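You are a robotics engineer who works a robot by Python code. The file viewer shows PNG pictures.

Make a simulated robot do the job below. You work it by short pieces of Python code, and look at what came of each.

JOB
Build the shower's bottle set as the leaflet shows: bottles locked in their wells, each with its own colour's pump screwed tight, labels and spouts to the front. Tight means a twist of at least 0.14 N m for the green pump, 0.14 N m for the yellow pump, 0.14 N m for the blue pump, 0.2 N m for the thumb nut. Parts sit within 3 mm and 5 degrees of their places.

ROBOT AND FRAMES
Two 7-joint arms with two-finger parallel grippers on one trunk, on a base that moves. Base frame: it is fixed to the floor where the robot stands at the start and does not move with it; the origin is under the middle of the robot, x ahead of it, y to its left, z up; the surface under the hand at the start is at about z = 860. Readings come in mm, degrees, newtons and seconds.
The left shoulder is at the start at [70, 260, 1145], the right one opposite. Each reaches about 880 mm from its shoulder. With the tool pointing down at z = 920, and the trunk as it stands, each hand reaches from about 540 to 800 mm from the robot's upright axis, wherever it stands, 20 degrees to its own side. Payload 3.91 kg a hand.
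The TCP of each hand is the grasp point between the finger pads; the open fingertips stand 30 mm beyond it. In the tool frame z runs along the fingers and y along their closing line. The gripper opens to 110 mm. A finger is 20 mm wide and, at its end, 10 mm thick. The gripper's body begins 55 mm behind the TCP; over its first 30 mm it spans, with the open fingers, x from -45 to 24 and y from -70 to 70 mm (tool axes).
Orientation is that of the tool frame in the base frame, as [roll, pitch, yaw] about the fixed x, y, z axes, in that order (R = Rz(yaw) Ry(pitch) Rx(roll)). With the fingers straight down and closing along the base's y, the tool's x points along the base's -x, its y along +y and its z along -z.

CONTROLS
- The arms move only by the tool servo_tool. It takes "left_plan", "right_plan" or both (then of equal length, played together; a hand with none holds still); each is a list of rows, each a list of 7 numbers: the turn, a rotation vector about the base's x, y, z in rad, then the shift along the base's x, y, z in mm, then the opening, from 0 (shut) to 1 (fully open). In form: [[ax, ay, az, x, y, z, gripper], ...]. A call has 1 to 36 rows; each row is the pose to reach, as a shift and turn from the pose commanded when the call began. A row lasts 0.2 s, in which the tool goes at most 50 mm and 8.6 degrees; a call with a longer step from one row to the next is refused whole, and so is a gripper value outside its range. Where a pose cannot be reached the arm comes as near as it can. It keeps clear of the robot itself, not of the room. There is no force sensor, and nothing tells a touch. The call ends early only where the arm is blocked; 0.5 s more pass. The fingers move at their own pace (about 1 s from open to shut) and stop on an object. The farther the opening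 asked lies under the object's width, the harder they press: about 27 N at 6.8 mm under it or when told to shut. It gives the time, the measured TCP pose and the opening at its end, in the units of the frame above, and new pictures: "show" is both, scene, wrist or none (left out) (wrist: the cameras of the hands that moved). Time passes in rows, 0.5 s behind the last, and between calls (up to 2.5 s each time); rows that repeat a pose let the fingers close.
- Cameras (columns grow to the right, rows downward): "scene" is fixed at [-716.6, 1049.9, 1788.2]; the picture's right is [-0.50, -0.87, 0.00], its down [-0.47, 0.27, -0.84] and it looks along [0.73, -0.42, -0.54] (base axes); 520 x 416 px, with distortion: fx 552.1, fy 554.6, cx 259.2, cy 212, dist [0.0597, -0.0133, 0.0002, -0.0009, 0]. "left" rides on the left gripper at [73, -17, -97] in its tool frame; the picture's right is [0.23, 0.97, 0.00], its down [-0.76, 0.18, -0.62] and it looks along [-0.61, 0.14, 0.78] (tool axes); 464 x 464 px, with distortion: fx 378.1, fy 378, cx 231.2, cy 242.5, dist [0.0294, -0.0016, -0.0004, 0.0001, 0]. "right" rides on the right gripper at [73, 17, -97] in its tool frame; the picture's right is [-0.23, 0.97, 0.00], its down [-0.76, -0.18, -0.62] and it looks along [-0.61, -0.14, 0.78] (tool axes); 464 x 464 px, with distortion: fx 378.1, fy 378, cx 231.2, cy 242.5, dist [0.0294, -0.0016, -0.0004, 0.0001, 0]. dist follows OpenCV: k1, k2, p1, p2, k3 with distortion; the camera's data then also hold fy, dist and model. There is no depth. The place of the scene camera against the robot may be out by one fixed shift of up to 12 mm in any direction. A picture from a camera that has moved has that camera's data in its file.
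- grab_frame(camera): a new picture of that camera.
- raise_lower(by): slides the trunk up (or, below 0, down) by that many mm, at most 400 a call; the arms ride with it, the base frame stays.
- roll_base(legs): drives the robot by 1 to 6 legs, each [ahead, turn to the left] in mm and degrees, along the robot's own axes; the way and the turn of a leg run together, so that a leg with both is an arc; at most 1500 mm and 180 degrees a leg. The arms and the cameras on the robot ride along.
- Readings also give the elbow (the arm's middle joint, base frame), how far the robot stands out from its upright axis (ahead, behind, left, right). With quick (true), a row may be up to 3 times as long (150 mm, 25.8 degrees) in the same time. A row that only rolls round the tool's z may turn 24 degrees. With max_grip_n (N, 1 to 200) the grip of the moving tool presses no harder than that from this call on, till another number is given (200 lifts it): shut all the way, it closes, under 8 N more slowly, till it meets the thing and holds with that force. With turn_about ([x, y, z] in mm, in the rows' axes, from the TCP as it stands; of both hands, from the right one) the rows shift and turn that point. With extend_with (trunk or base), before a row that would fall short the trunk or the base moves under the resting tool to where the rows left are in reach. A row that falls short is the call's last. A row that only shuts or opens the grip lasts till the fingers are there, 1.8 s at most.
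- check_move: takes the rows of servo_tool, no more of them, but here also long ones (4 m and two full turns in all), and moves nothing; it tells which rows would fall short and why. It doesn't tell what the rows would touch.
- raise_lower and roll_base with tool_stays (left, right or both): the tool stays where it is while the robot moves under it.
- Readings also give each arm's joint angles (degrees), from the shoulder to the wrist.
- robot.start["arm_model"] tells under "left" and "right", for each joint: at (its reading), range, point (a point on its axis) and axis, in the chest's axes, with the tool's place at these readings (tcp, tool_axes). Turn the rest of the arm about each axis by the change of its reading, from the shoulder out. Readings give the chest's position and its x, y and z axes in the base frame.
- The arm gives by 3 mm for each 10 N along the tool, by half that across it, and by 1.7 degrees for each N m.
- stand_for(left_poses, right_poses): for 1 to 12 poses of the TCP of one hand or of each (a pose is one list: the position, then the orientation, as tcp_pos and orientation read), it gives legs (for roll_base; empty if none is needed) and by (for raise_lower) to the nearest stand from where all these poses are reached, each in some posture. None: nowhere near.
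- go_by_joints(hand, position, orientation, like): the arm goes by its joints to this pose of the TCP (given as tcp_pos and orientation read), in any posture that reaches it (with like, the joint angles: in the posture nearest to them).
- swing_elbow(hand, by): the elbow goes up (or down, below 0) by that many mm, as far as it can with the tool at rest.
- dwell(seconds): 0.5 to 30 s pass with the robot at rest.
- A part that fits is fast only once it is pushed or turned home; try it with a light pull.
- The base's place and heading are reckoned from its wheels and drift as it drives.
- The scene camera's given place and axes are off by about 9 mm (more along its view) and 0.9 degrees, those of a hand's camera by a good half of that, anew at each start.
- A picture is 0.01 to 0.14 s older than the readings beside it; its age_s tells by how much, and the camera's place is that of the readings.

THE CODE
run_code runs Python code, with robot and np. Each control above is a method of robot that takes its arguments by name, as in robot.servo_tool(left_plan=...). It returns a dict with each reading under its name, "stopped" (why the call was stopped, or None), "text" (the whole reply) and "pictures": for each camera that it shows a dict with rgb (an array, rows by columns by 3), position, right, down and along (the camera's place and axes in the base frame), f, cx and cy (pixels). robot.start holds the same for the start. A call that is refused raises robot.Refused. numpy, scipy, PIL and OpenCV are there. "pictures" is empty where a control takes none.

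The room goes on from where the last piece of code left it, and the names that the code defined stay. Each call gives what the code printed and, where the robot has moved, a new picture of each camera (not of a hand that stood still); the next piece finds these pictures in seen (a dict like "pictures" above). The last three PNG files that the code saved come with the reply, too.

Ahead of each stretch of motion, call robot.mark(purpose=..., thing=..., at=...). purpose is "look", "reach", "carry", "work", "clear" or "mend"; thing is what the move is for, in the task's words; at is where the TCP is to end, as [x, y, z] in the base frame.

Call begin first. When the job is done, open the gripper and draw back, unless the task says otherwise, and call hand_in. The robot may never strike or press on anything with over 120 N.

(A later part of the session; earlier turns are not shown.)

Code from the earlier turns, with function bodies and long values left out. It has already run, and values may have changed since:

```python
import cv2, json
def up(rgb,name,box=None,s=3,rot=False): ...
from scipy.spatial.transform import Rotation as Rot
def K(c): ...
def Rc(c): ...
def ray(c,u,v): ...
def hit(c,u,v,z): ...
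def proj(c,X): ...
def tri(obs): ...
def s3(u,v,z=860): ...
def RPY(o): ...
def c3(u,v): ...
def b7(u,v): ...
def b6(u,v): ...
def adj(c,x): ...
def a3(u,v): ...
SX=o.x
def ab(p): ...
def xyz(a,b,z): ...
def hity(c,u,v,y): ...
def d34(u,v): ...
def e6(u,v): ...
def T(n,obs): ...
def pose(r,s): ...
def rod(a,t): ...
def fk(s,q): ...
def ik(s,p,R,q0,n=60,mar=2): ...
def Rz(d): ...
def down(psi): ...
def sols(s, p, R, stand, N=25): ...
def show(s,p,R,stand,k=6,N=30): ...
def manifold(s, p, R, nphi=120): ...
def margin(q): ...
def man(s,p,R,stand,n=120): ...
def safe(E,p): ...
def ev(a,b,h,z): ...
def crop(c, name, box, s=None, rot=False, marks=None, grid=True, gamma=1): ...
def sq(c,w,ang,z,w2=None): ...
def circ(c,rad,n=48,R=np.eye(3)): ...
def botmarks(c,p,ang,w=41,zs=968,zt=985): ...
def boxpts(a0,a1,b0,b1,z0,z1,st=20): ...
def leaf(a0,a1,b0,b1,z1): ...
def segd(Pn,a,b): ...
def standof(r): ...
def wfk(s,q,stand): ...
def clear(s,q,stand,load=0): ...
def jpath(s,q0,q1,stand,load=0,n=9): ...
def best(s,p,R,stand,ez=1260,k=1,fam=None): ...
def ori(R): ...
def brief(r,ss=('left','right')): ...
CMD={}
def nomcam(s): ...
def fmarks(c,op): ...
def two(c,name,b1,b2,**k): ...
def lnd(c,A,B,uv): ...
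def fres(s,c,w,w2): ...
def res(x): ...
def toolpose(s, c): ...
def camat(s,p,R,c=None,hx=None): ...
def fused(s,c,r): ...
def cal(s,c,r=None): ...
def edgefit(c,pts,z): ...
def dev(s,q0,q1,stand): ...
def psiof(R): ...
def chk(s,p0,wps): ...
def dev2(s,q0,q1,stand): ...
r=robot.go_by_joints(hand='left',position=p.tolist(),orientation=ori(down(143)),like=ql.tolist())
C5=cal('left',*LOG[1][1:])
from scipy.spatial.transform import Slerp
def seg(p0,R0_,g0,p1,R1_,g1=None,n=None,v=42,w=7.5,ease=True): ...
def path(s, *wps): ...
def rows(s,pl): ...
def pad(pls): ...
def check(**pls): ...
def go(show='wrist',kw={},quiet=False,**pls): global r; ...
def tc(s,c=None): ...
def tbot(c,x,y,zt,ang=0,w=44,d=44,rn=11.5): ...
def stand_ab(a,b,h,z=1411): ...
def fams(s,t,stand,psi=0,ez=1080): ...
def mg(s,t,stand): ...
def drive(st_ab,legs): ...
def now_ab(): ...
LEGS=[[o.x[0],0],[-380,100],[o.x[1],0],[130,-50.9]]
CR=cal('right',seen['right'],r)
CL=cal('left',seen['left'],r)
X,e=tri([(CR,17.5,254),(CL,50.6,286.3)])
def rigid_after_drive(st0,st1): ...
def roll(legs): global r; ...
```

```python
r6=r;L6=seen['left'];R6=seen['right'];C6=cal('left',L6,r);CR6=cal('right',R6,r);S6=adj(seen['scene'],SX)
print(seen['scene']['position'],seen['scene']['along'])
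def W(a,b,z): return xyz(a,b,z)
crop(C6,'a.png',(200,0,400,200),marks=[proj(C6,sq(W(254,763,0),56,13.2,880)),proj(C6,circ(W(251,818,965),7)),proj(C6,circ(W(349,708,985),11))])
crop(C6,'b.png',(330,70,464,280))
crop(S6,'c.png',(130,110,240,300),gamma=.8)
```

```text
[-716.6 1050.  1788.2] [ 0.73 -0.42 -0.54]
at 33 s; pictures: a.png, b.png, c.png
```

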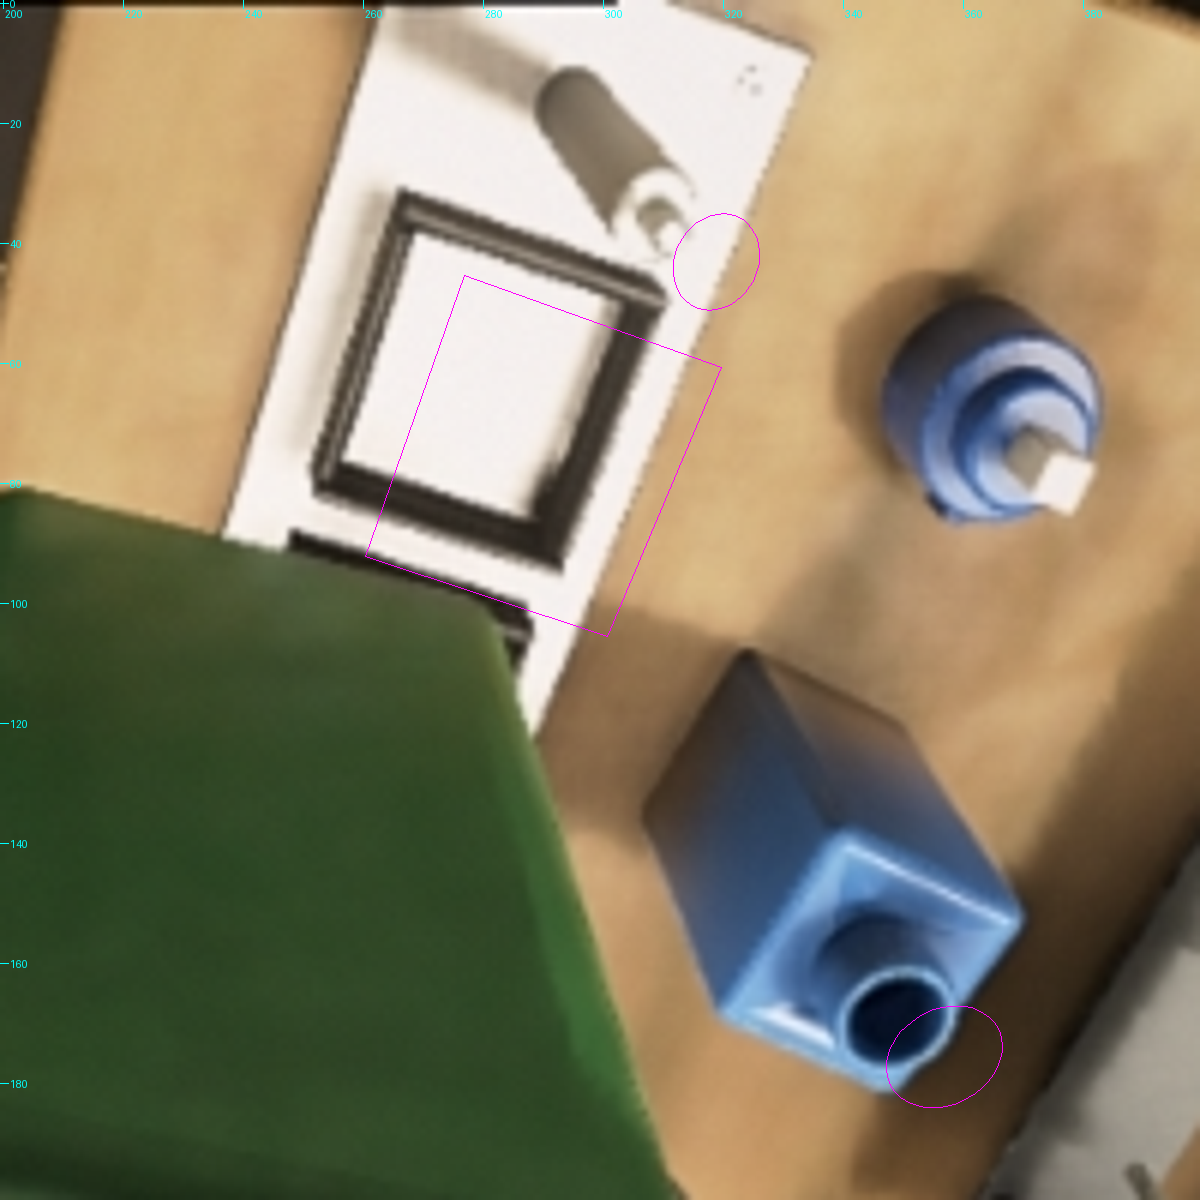

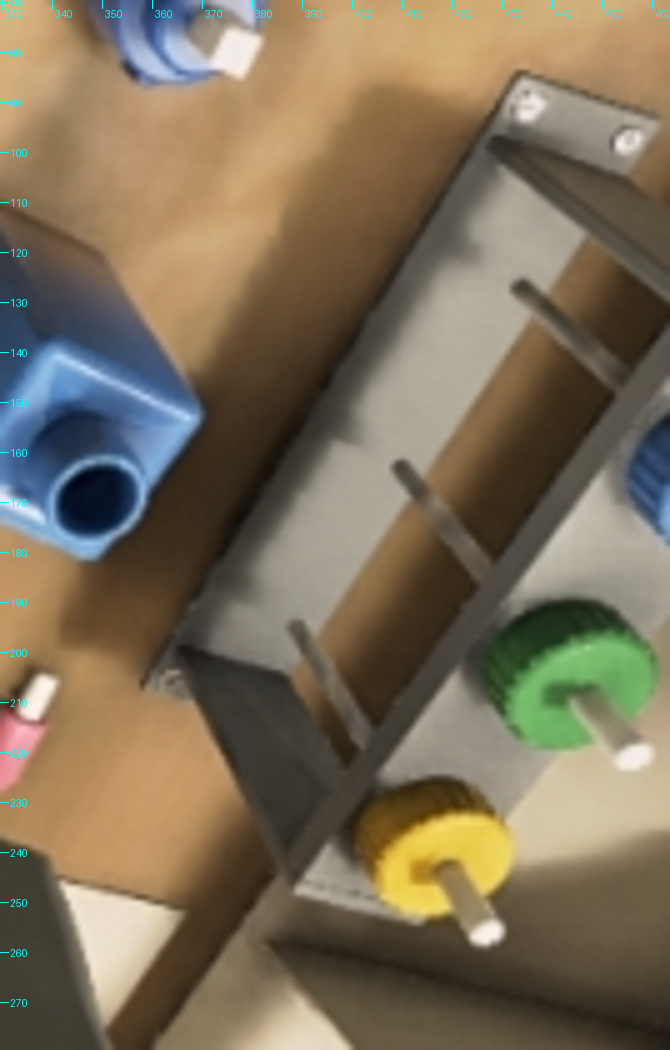

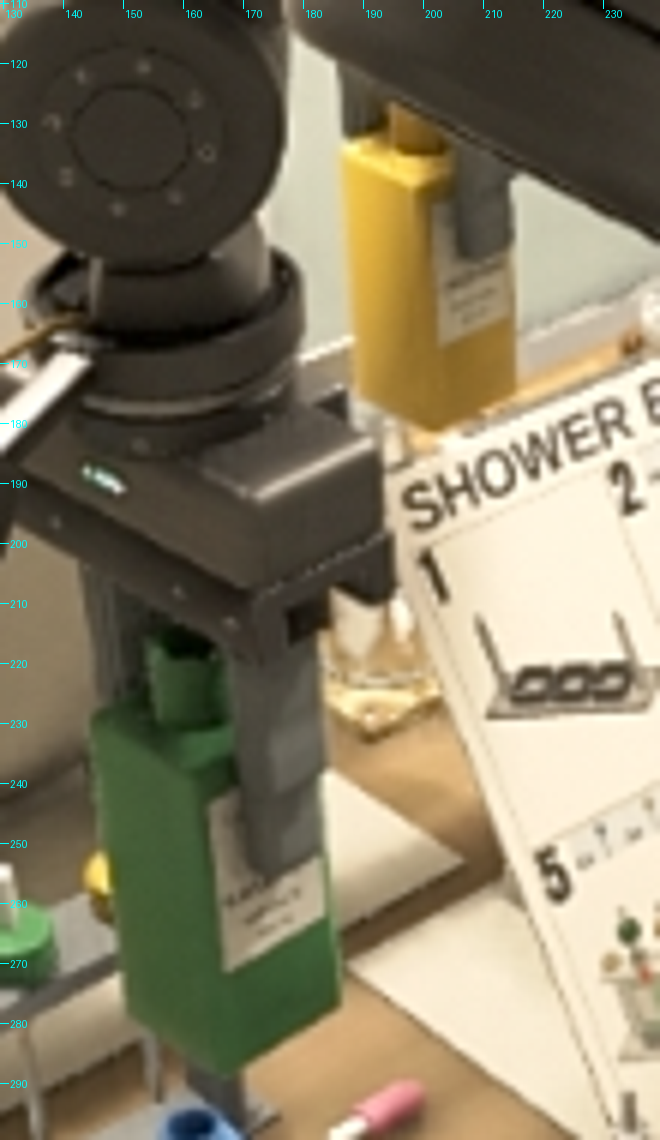

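```python
def px(X,Y,x0,y0,s): return (x0+X/s-.5,y0+Y/s-.5)
for n,(X,Y_),z in[('far-front top',(312,493),882),('far-back top',(563,573),882),('near-back top',(665,299),882),('near-front bottom',(398,187),864),('w2 near-front bottom',(290,528),864),('w2 near back bottom',(527,603),864),('plate BL',(816,52),864),('plate back edge',(532,742),864),('plate front edge',(378,18),864),('plate front edge2',(222,538),864),('post foot',(573,107),864),('post shoulder',(652,211),965),('stud',(672,240),980),('blue neck',(897,1020),985),('bl c1',(845,828),962),('bl c2',(1025,915),962),('bl c3',(890,1095),962),('bl c4',(717,1015),962),('bl f1',(748,647),860),('bl f2',(641,815),860),('cart',(1065,483),925)]:
    print(n,ab(hit(C6,*px(X,Y_,200,0,6),z)).round(1))
```

```text
far-front top [210.6 744.2 882. ]
far-back top [267. 745. 882.]
near-back top [265.2 799.3 882. ]
near-front bottom [210.  799.3 864. ]
w2 near-front bottom [210.7 731.5 864. ]
w2 near back bottom [266.3 732.2 864. ]
plate BL [278.9 844.4 864. ]
plate back edge [279.7 703.5 864. ]
plate front edge [196.3 824.6 864. ]
plate front edge2 [197.2 725.1 864. ]
post foot [237.8 822.3 864. ]
post shoulder [237.8 821.7 965. ]
stud [239.1 820.6 980. ]
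blue neck [336.4 712.5 985. ]
bl c1 [318.1 736.9 962. ]
bl c2 [360.3 731.4 962. ]
bl c3 [354.5 687.7 962. ]
bl c4 [312.2 693.7 962. ]
bl f1 [318.9 737.1 860. ]
bl f2 [312.4 693.7 860. ]
cart [340.7 798.8 925. ]
at 33 s; pictures: none, as the robot has not moved
```

```python
st=standof(r)
for n,t in dict(w1=(238,772,963),w1h=(238,772,1100)).items(): print('L ',n,fams('left',t,st,283.8))
for n,t in dict(w2=(239,704,963),bb=(336,712,960),bar=(270,285,891)).items(): print('R ',n,fams('right',t,st,283.8))
w1=xyz(238.3,772,0)
pl=path('left',dict(p=w1+[0,0,1110],R=down(283.8),n=5,ease=False),dict(p=w1+[0,0,1015],n=3))
t=check(left=pl+[(w1+[0,0,958],down(283.8),0)]);print(t)
if t=='every row is in reach':
    robot.mark(purpose="carry",thing="green bottle",at=(w1+[0,0,963]).tolist())
    go(left=pl)
```

```text
L  w1 up m4 [79, -18, -131, 35, -58, 23, 22] e[16, 745, 1326] | mid m9 [59, -14, -35, 23, -68, -65, -36] e[-16, 755, 1251]
L  w1h up m11 [94, -11, -116, 54, -71, 19, 25] e[6, 791, 1426]
R  w2 up m23 [82, 1, -119, 68, -60, 3, -68] e[278, 502, 1344] | mid m8 [28, -11, -20, 77, 0, -106, 154] e[109, 427, 1097]
R  bb up m22 [79, -1, -119, 42, -62, 13, -89] e[269, 505, 1325] | mid m17 [48, -5, -6, 41, -64, -89, -157] e[217, 464, 1184]
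R  bar up m28 [56, 63, -108, 115, -49, -33, -96] e[353, 102, 1291] | mid m17 [26, 62, -65, 114, -66, -37, -101] e[307, 62, 1236] | in m12 [70, -10, 128, 115, 58, -35, -60] e[245, 500, 1262]
every row is in reach
left [  53.   803.  1014.4] ab [ 235.   769.7 1014.4] psi -76.2 tz [-0.003, 0.005, -1.0] open 45.6 q [87.9, -14.7, -127.6, 48.8, -59.4, 21.5, 28.4] elb [  15.  773. 1377.]
t 35.2 stand [-291.5  321.7   55.5 1407.2]
  err left [-2.7 -3.  -0.6] [0.27 0.17 0.  ]
at 35 s; pictures: scene, left
```

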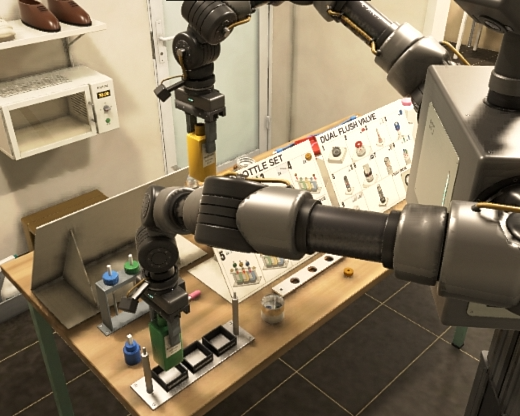

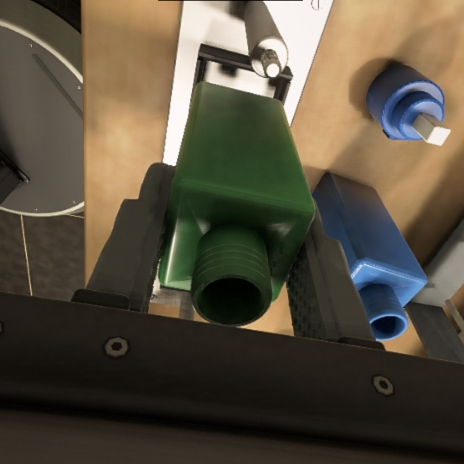

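```python
r7=r;L7=seen['left'];C7=cal('left',L7,r);print(ab(toolpose('left',L7)[0]),ab(np.array(r['left_tcp_pos'])),ab(wfk('left',r['left_joint angles'],standof(r))[0]))
print(ab(toolpose('left',L6)[0]),ab(np.array(r6['left_tcp_pos'])),ab(wfk('left',r6['left_joint angles'],standof(r6))[0]))
crop(C7,'a.png',(180,0,320,130),marks=[proj(C7,sq(w1,56,13.8,882)),(proj(C7,sq(w1,48,13.8,882)),'cyan'),proj(C7,circ(W(237.8,822,965),7))],gamma=.6)
c=tc('left');crop(c,'b.png',(140,60,340,340),marks=tbot(c,-.3,0,-28,w=45.6,d=44),gamma=.6)
```

```text
[ 236.66  769.37 1015.14] [ 234.97  769.68 1014.4 ] [ 235.75  769.32 1014.21]
[ 170.    789.93 1278.24] [ 168.81  788.48 1278.2 ] [ 170.2   788.64 1279.18]
at 35 s; pictures: a.png, b.png
```

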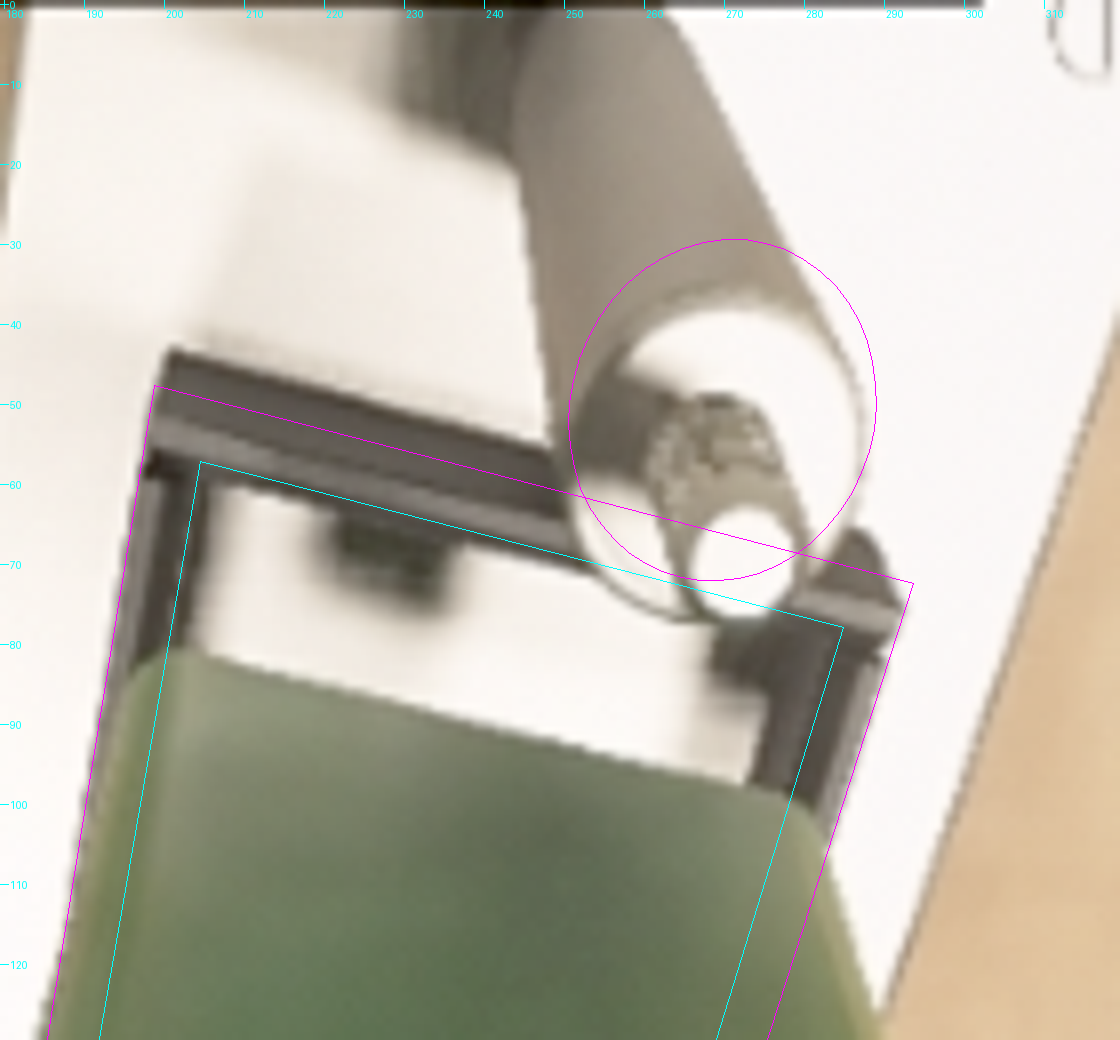

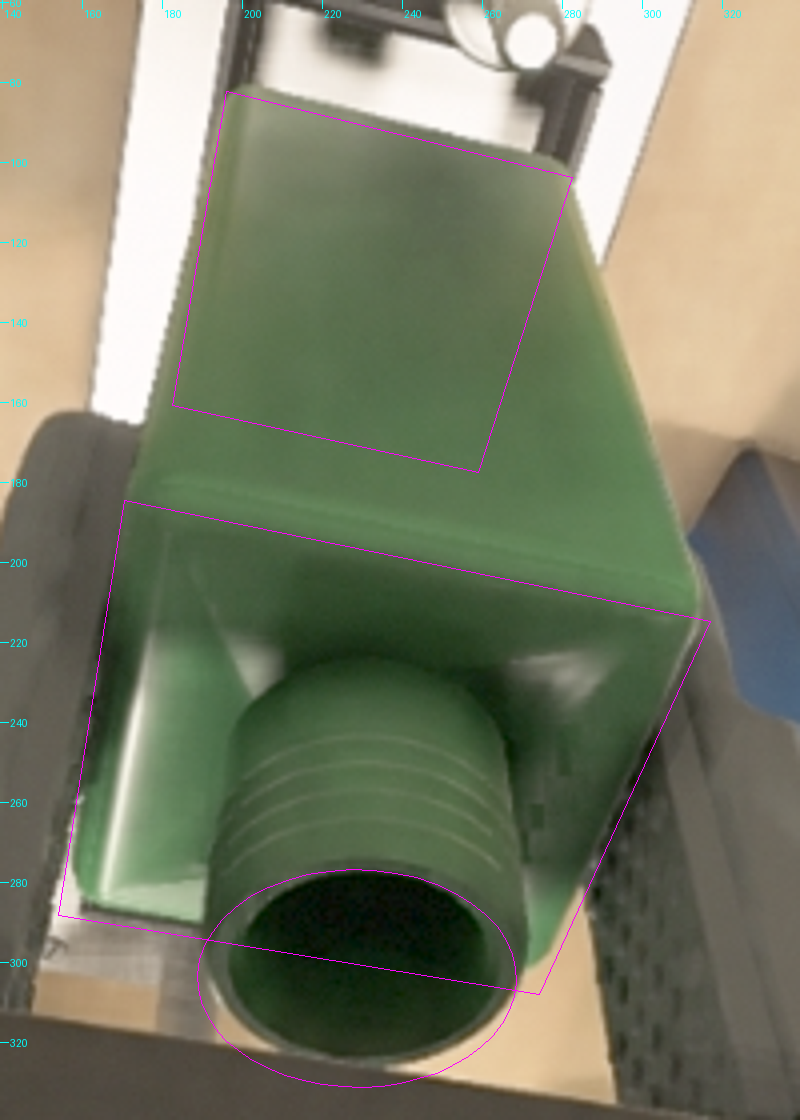

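```python
def H(c,pts,z,box=(0,0,1)): return np.array([ab(hit(c,*px(X,Y_,*box),z)) for X,Y_ in pts]).round(1)
bx=(180,0,8)
print('near bottom',H(C7,[(168,346),(550,447),(855,527)],864,bx))
for z in(880,884):
  print(z,'near top outer',H(C7,[(152,410),(568,523),(900,610)],z,bx).tolist())
  print(z,'near top inner',H(C7,[(147,442),(575,548)],z,bx).tolist())
  print(z,'front outer',H(C7,[(143,480),(38,1030)],z,bx).tolist(),'back outer',H(C7,[(883,655),(825,845)],z,bx).tolist())
  print(z,'front rim in',H(C7,[(163,480),(130,680)],z,bx).tolist(),'back rim in',H(C7,[(858,655),(808,805)],z,bx).tolist())
print('near chamfer low',H(C7,[(210,483),(595,577)],876,bx).tolist())
print('floor',H(C7,[(212,485),(188,650),(768,715),(745,785)],864,bx).tolist())
print('plate',H(C7,[(28,20),(3,230),(1115,330),(888,1005)],864,bx).tolist())
print('post sh',tri([(C7,*px(708,455,*bx)),(C6,*px(652,211,200,0,6))]),'stud',tri([(C7,*px(745,562,*bx)),(C6,*px(672,240,200,0,6))]))
# bottle bottom near edge, for two heights
for zt in(96,99):
  print(zt,[hit(c,*px(X,Y_,*bx),zt).round(1) for X,Y_ in[(215,655),(770,792),(128,690),(825,845)]])
print([hit(c,*px(366,962,140,60,4),z).round(1) for z in(-28,-27,-26)])
```

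```text
near bottom [[209.9 798.8 864. ]
 [239.5 799.1 864. ]
 [264.  799.3 864. ]]
880 near top outer [[210.0, 797.7, 880.0], [240.7, 797.7, 880.0], [266.1, 797.9, 880.0]]
880 near top inner [[210.1, 795.6, 880.0], [241.7, 796.3, 880.0]]
880 front outer [[210.3, 793.1, 880.0], [209.6, 751.3, 880.0]] back outer [[265.9, 794.7, 880.0], [266.3, 780.4, 880.0]]
880 front rim in [[211.7, 793.4, 880.0], [211.8, 779.4, 880.0]] back rim in [[264.1, 794.2, 880.0], [264.0, 783.0, 880.0]]
884 near top outer [[210.2, 798.5, 884.0], [240.3, 798.6, 884.0], [265.3, 798.8, 884.0]]
884 near top inner [[210.2, 796.5, 884.0], [241.2, 797.1, 884.0]]
884 front outer [[210.4, 794.0, 884.0], [209.7, 752.9, 884.0]] back outer [[265.1, 795.6, 884.0], [265.4, 781.6, 884.0]]
884 front rim in [[211.7, 794.4, 884.0], [211.9, 780.6, 884.0]] back rim in [[263.3, 795.1, 884.0], [263.2, 784.1, 884.0]]
near chamfer low [[214.9, 793.1, 876.0], [244.1, 793.8, 876.0]]
floor [[215.0, 790.3, 864.0], [215.6, 778.1, 864.0], [261.8, 784.5, 864.0], [261.7, 778.8, 864.0]]
plate [[196.5, 816.4, 864.0], [196.8, 803.2, 864.0], [278.3, 816.7, 864.0], [279.2, 764.4, 864.0]]
post sh (array([ 42.16, 854.49, 973.72]), [array([-0.6, -1.3]), array([0.2, 0.5])]) stud (array([ 42.8 , 854.15, 990.5 ]), [array([-0.1, -0.1]), array([0., 0.])])
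96 [array([ 23.7, -17.9,  96. ]), array([23.8, 18.3, 96. ]), array([ 20.4, -22.8,  96. ]), array([21.4, 22.7, 96. ])]
99 [array([ 22.8, -17.9,  99. ]), array([22.9, 18.8, 99. ]), array([ 19.5, -22.9,  99. ]), array([20.5, 23.4, 99. ])]
[array([  2.2,   0.1, -28. ]), array([  1.2,   0.3, -27. ]), array([  0.2,   0.6, -26. ])]
at 35 s; pictures: none, as the robot has not moved
```

```python
p=CMD['left'][0]+xyz(2.0,1.3,0)
robot.mark(purpose="carry",thing="green bottle",at=[p[0],p[1],962])
go(left=path('left',dict(p=[p[0],p[1],995],n=2),dict(p=[p[0],p[1],977],n=3)))
def est(s):
    return (toolpose(s,r['pictures'][s])[0]+np.array(r[s+'_tcp_pos'])+wfk(s,r[s+'_joint angles'],standof(r))[0])/3
print(ab(est('left')))
C=cal('left',r['pictures']['left'],r);w1=xyz(238,771.6,0)
crop(C,'a.png',(170,20,320,170),marks=[proj(C,sq(w1,55,13.8,886))],gamma=.6)
```

```text
left [ 55.8 805.2 975.3] ab [238.2 771.2 975.3] psi -76.3 tz [-0.003, -0.004, -1.0] open 45.6 q [81.3, -17.6, -129.4, 37.5, -59.2, 22.7, 22.5] elb [  14.  748. 1332.]
t 36.7 stand [-291.1  321.9   55.5 1407.3]
  err left [-1.6 -2.5 -1.7] [-0.24  0.15 -0.1 ]
[238.67 771.61 974.95]
at 37 s; pictures: scene, left, a.png
```

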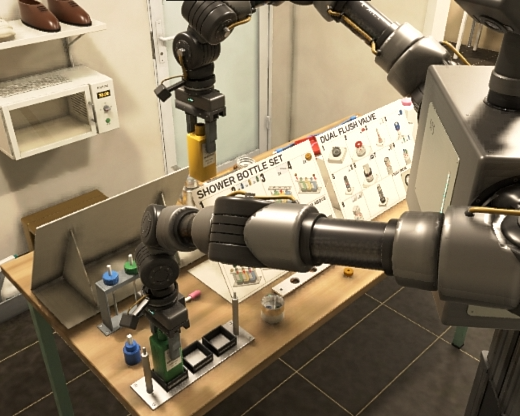

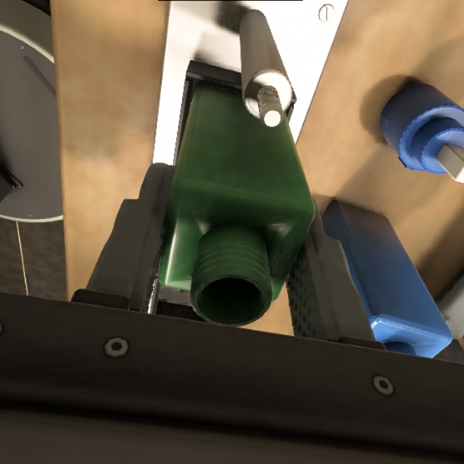

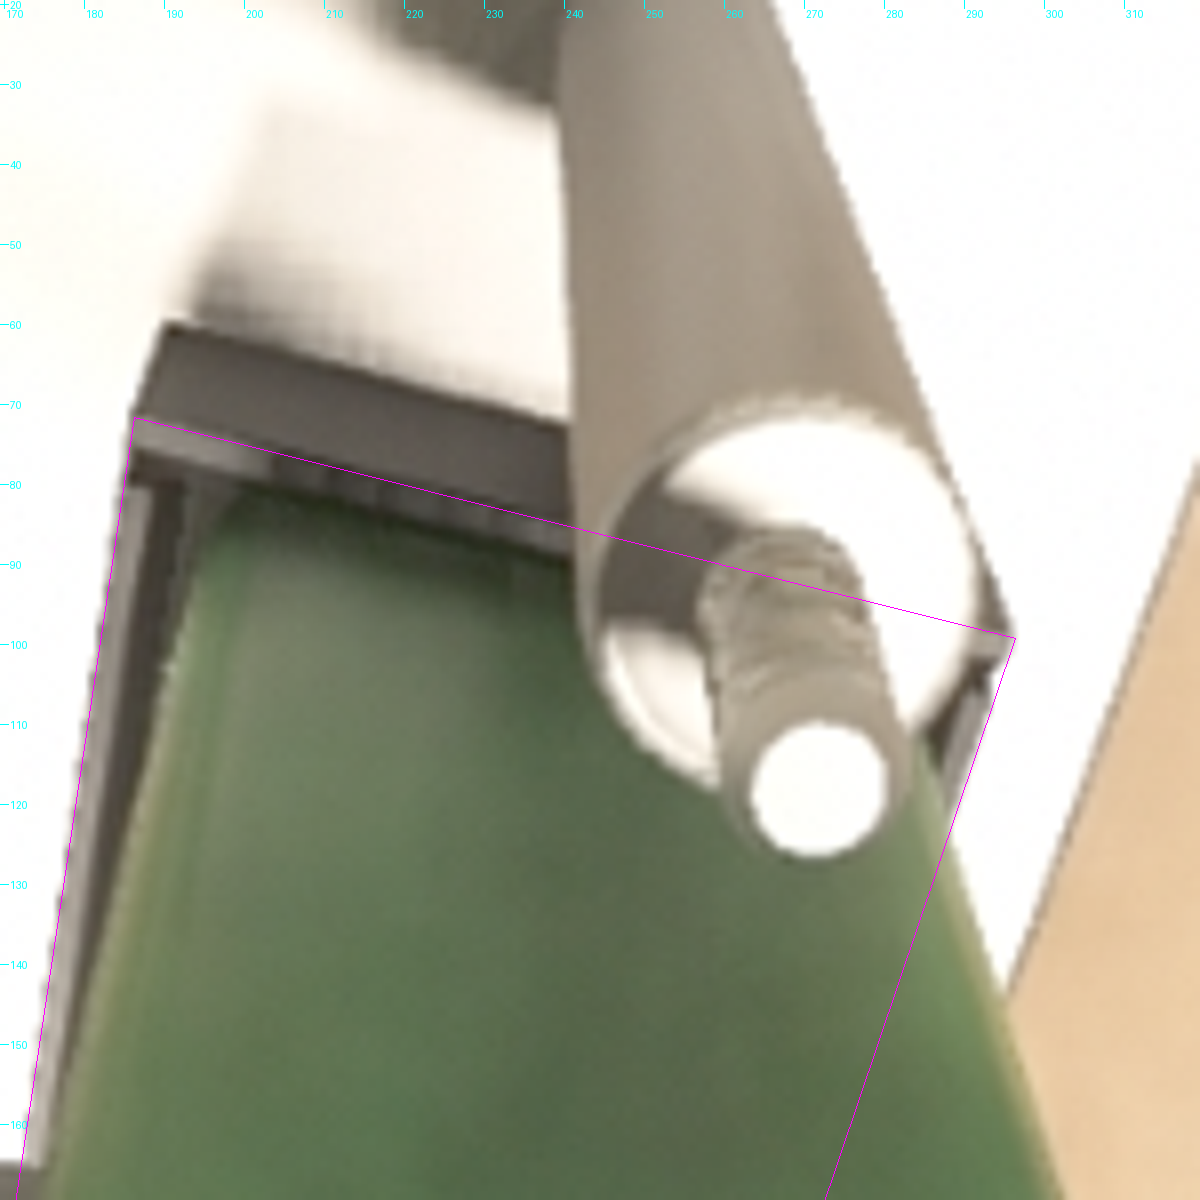

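```python
L8=(r['pictures']['left'],r)
p=CMD['left'][0]+xyz(-.5,-.5,0)
go(left=path('left',dict(p=[p[0],p[1],961.5],n=3)))
print(ab(est('left')))
C=cal('left',r['pictures']['left'],r)
crop(C,'a.png',(150,20,340,340),marks=[proj(C,sq(w1,55,13.8,886))],gamma=.6)
def shift(a,b,box):
    x0,y0,x1,y1=box;g=lambda c:cv2.cvtColor(np.asarray(c['rgb']).astype(np.uint8),cv2.COLOR_RGB2GRAY).astype(np.float32)
    A=g(a)[y0:y1,x0:x1];B=g(b)[y0-12:y1+12,x0-12:x1+12]
    A=cv2.resize(A,None,fx=4,fy=4,interpolation=cv2.INTER_CUBIC);B=cv2.resize(B,None,fx=4,fy=4,interpolation=cv2.INTER_CUBIC)
    m=cv2.matchTemplate(B,A,cv2.TM_CCOEFF_NORMED);_,v,_,l=cv2.minMaxLoc(m);return (l[0]/4-12,l[1]/4-12,round(v,2))
print(shift(L7,r['pictures']['left'],(190,262,270,318)))
```

```text
left [ 54.3 804.5 962.7] ab [236.6 770.8 962.7] psi -76.3 tz [0.002, 0.0, -1.0] open 45.6 q [78.5, -19.0, -130.6, 32.6, -58.7, 23.4, 20.4] elb [  15.  742. 1322.]
t 37.7 stand [-291.1  319.1   55.5 1410.7]
  err left [-2.7 -2.6  1.2] [ 0.02 -0.1  -0.1 ]
[237.83 770.28 962.77]
(0.25, 0.0, 0.98)
at 38 s; pictures: scene, left, a.png
```

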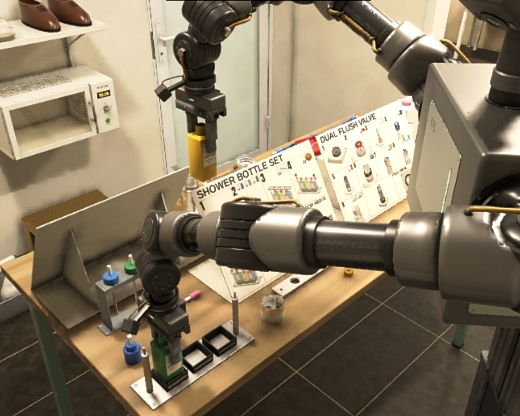

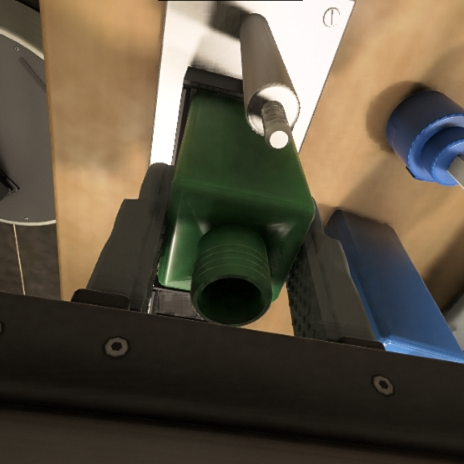

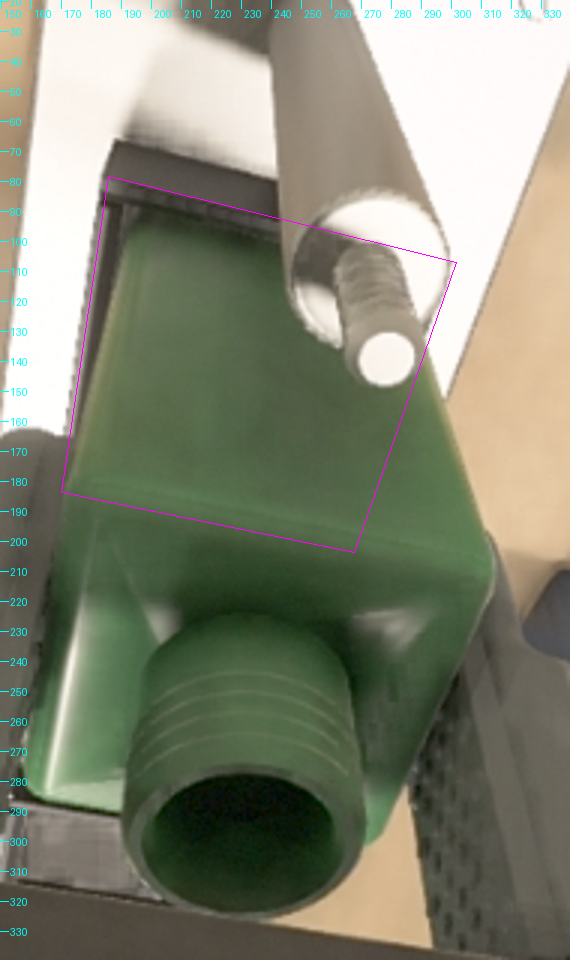

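```python
L9=(r['pictures']['left'],r)
def tilt(psi,t): return Rz(psi)@rod(np.array([0,1.,0]),-np.radians(t))@np.diag([-1.,1,-1])
print(tilt(0,30)[:,2])
p=CMD['left'][0];park=xyz(35,800,1110);Rp=tilt(13.2-25,30)
Rmid=Slerp([0,1],Rot.from_matrix([CMD['left'][1],Rp]))(.55).as_matrix()
pl=path('left',dict(g=.62,now=True,n=1),dict(p=p+[0,0,75],n=3),dict(p=xyz(70,800,1100),R=Rmid,n=6,ease=False),dict(p=park,R=Rp,g=1,n=5,ease=False))
w2=xyz(238.7,704.1,0)
pr=path('right',dict(n=8),dict(p=w2+[0,0,1115],R=down(283.8),n=8),dict(p=w2+[0,0,1020],n=3))
t=check(left=pl,right=pr);print(t)
if t=='every row is in reach':
    robot.mark(purpose="carry",thing="yellow bottle",at=(w2+[0,0,965]).tolist())
    go(left=pl,right=pr)
```

```text
[ 0.5   0.   -0.87]
every row is in reach
left [-149.8  786.4 1110.1] ab [  33.7  799.8 1110.1] psi -11.5 tz [0.484, -0.104, -0.869] open 109.9 q [82.4, 43.2, -94.6, 123.2, -54.6, -14.7, 96.0] elb [-275.  993. 1368.]
right [  67.4  739.  1019.2] ab [ 234.4  704.1 1019.2] psi -75.9 tz [-0.001, 0.003, -1.0] open 45.4 q [93.0, 0.2, -125.7, 78.1, -55.3, 9.8, -58.7] elb [ 276.  508. 1410.]
t 42.5 stand [-292.2  320.8   55.5 1407.4]
  err left [-1.2 -0.5  0.1] [-0.19  0.35  0.15]
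  err right [-4.2 -1.  -0.8] [0.19 0.05 0.3 ]
at 43 s; pictures: scene, right, left
```

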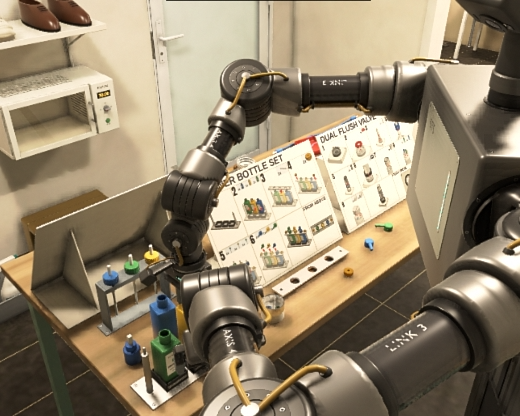

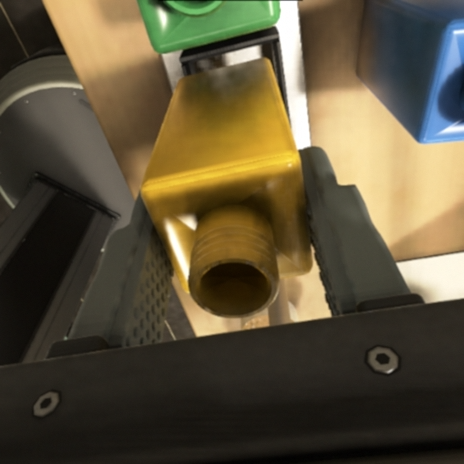

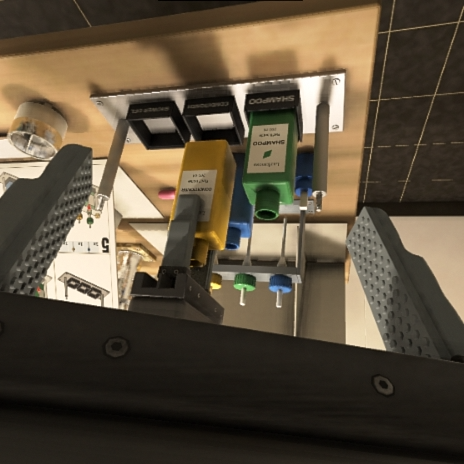

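```python
R10=(r['pictures']['right'],r);L10=(r['pictures']['left'],r)
def fused(s,c,r):
    p1,Ra=toolpose(s,c)
    if r is None: return p1,Ra
    p2,Rb=pose(r,s);p3,Rc_,_=wfk(s,r[s+'_joint angles'],standof(r));return p1*.4+p2*.4+p3*.2,Rot.from_matrix([Ra,Rb]).mean().as_matrix()
C=cal('right',*R10);CL=cal('left',*L10)
print(ab(toolpose('right',R10[0])[0]),ab(np.array(r['right_tcp_pos'])),ab(wfk('right',r['right_joint angles'],standof(r))[0]))
c=tc('right')
crop(C,'a.png',(150,0,320,160),marks=[proj(C,sq(w2,55,13.8,886)),(proj(C,sq(w2,47,13.8,865)),'cyan'),proj(C,sq(w1,45.6,13.8,967))],gamma=.6)
crop(c,'b.png',(120,40,340,340),marks=tbot(c,1,0,-25,w=45.6,d=45.6),gamma=.7)
crop(CL,'c.png',(70,60,370,330),marks=[proj(CL,sq(w1,55,13.8,886)),proj(CL,sq(w2,55,13.8,886)),proj(CL,circ(W(236.5,822,973.7),7)),proj(CL,circ(w1+[0,0,990],11.5))],gamma=.7)
```

```text
[ 233.3   703.45 1018.19] [ 234.37  704.08 1019.2 ] [ 234.1   703.37 1018.36]
at 43 s; pictures: a.png, b.png, c.png
```

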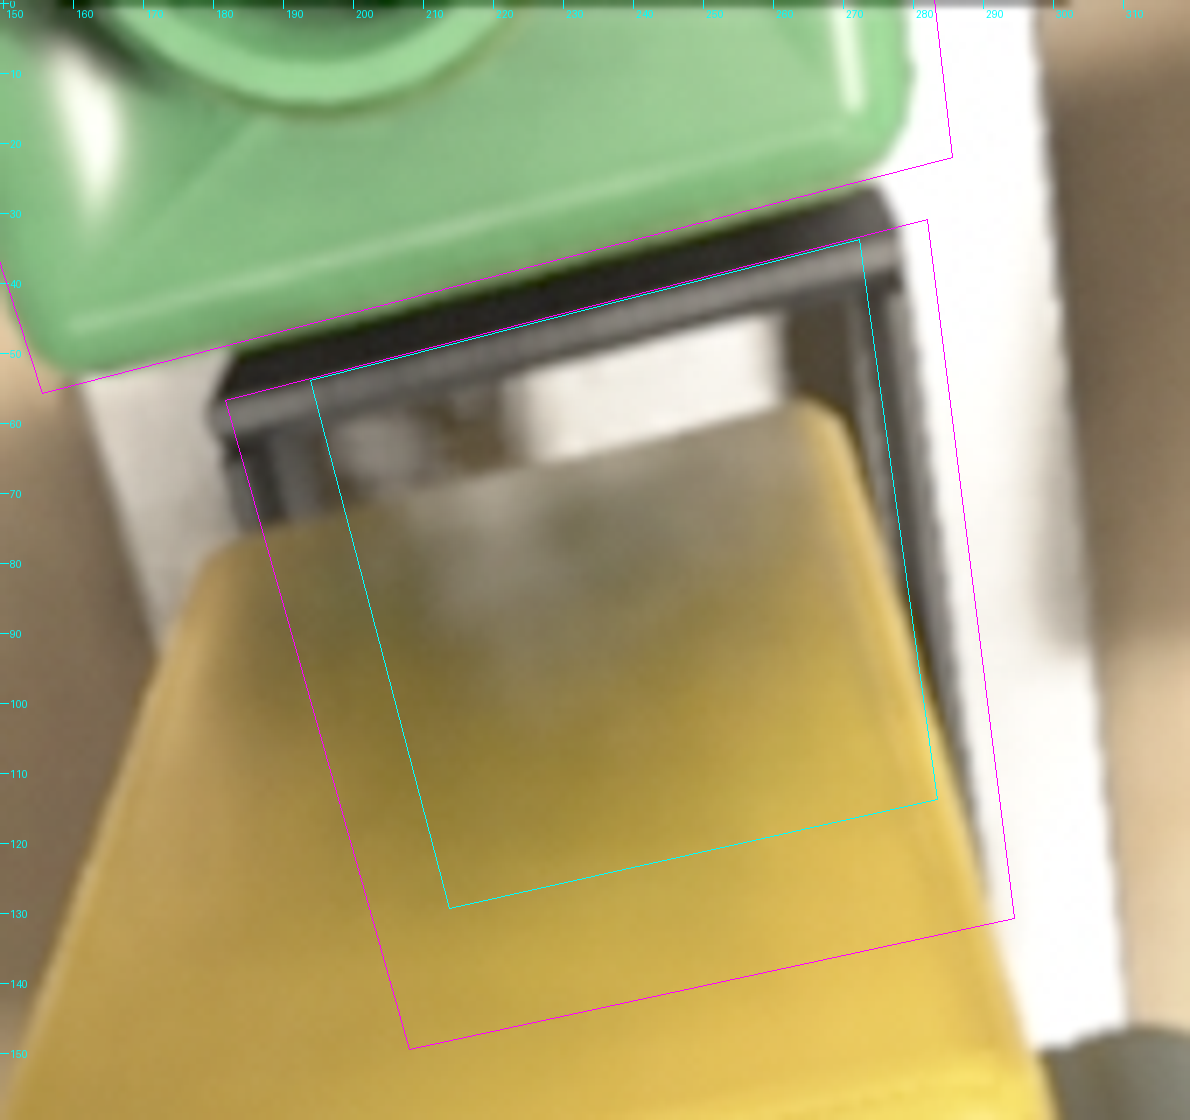

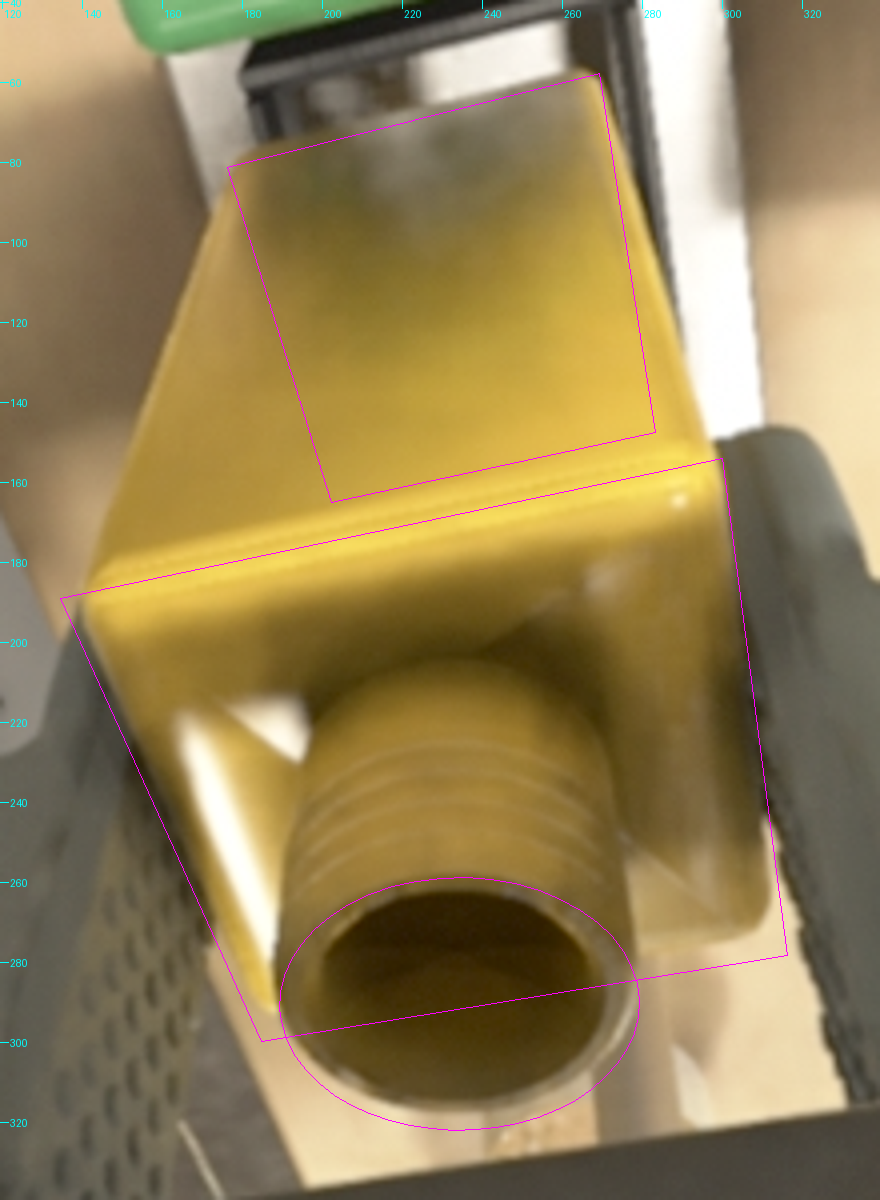

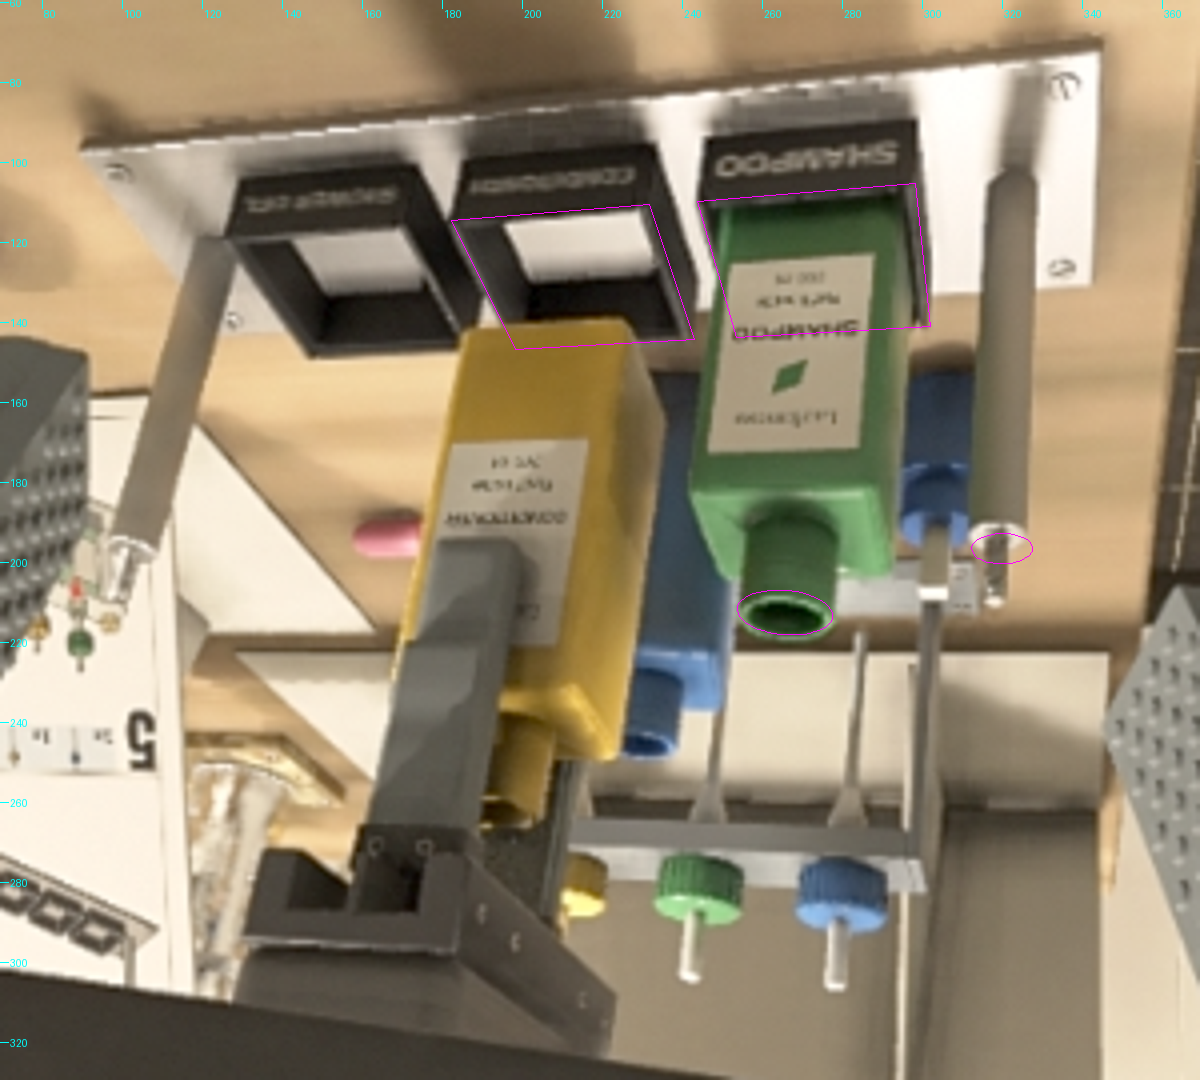

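```python
p=CMD['right'][0]+xyz(3.3,-1.4,0)
robot.mark(purpose="carry",thing="yellow bottle",at=[p[0],p[1],965])
go(right=path('right',dict(p=[p[0],p[1],998],R=down(283.6),n=2),dict(p=[p[0],p[1],980],n=3)))
print(ab(est('right')))
C=cal('right',r['pictures']['right'],r)
crop(C,'a.png',(150,0,320,160),marks=[proj(C,sq(w2,55,13.8,886))],gamma=.6)
def lgrab(name='c.png',box=(70,60,370,330),marks=None,gamma=.7):
    global LV
    LV=robot.grab_frame(camera='left')['pictures']['left'];crop(LV,name,box,marks=marks,gamma=gamma);return LV
lgrab(box=(150,70,330,250))
print(shift(R10[0],r['pictures']['right'],(190,250,280,318)))
```

```text
right [ 73.8 737.6 983.2] ab [240.3 701.3 983.2] psi -76.2 tz [-0.006, 0.002, -1.0] open 45.4 q [87.9, -1.0, -128.7, 72.2, -52.0, 9.1, -61.3] elb [ 277.  512. 1387.]
t 43.9 stand [-291.7  320.3   55.5 1417.2]
  err right [-1.3 -1.8  3.2] [0.12 0.34 0.2 ]
[239.86 701.45 981.93]
(-0.25, 0.0, 0.98)
at 44 s; pictures: scene, right, a.png, c.png
```

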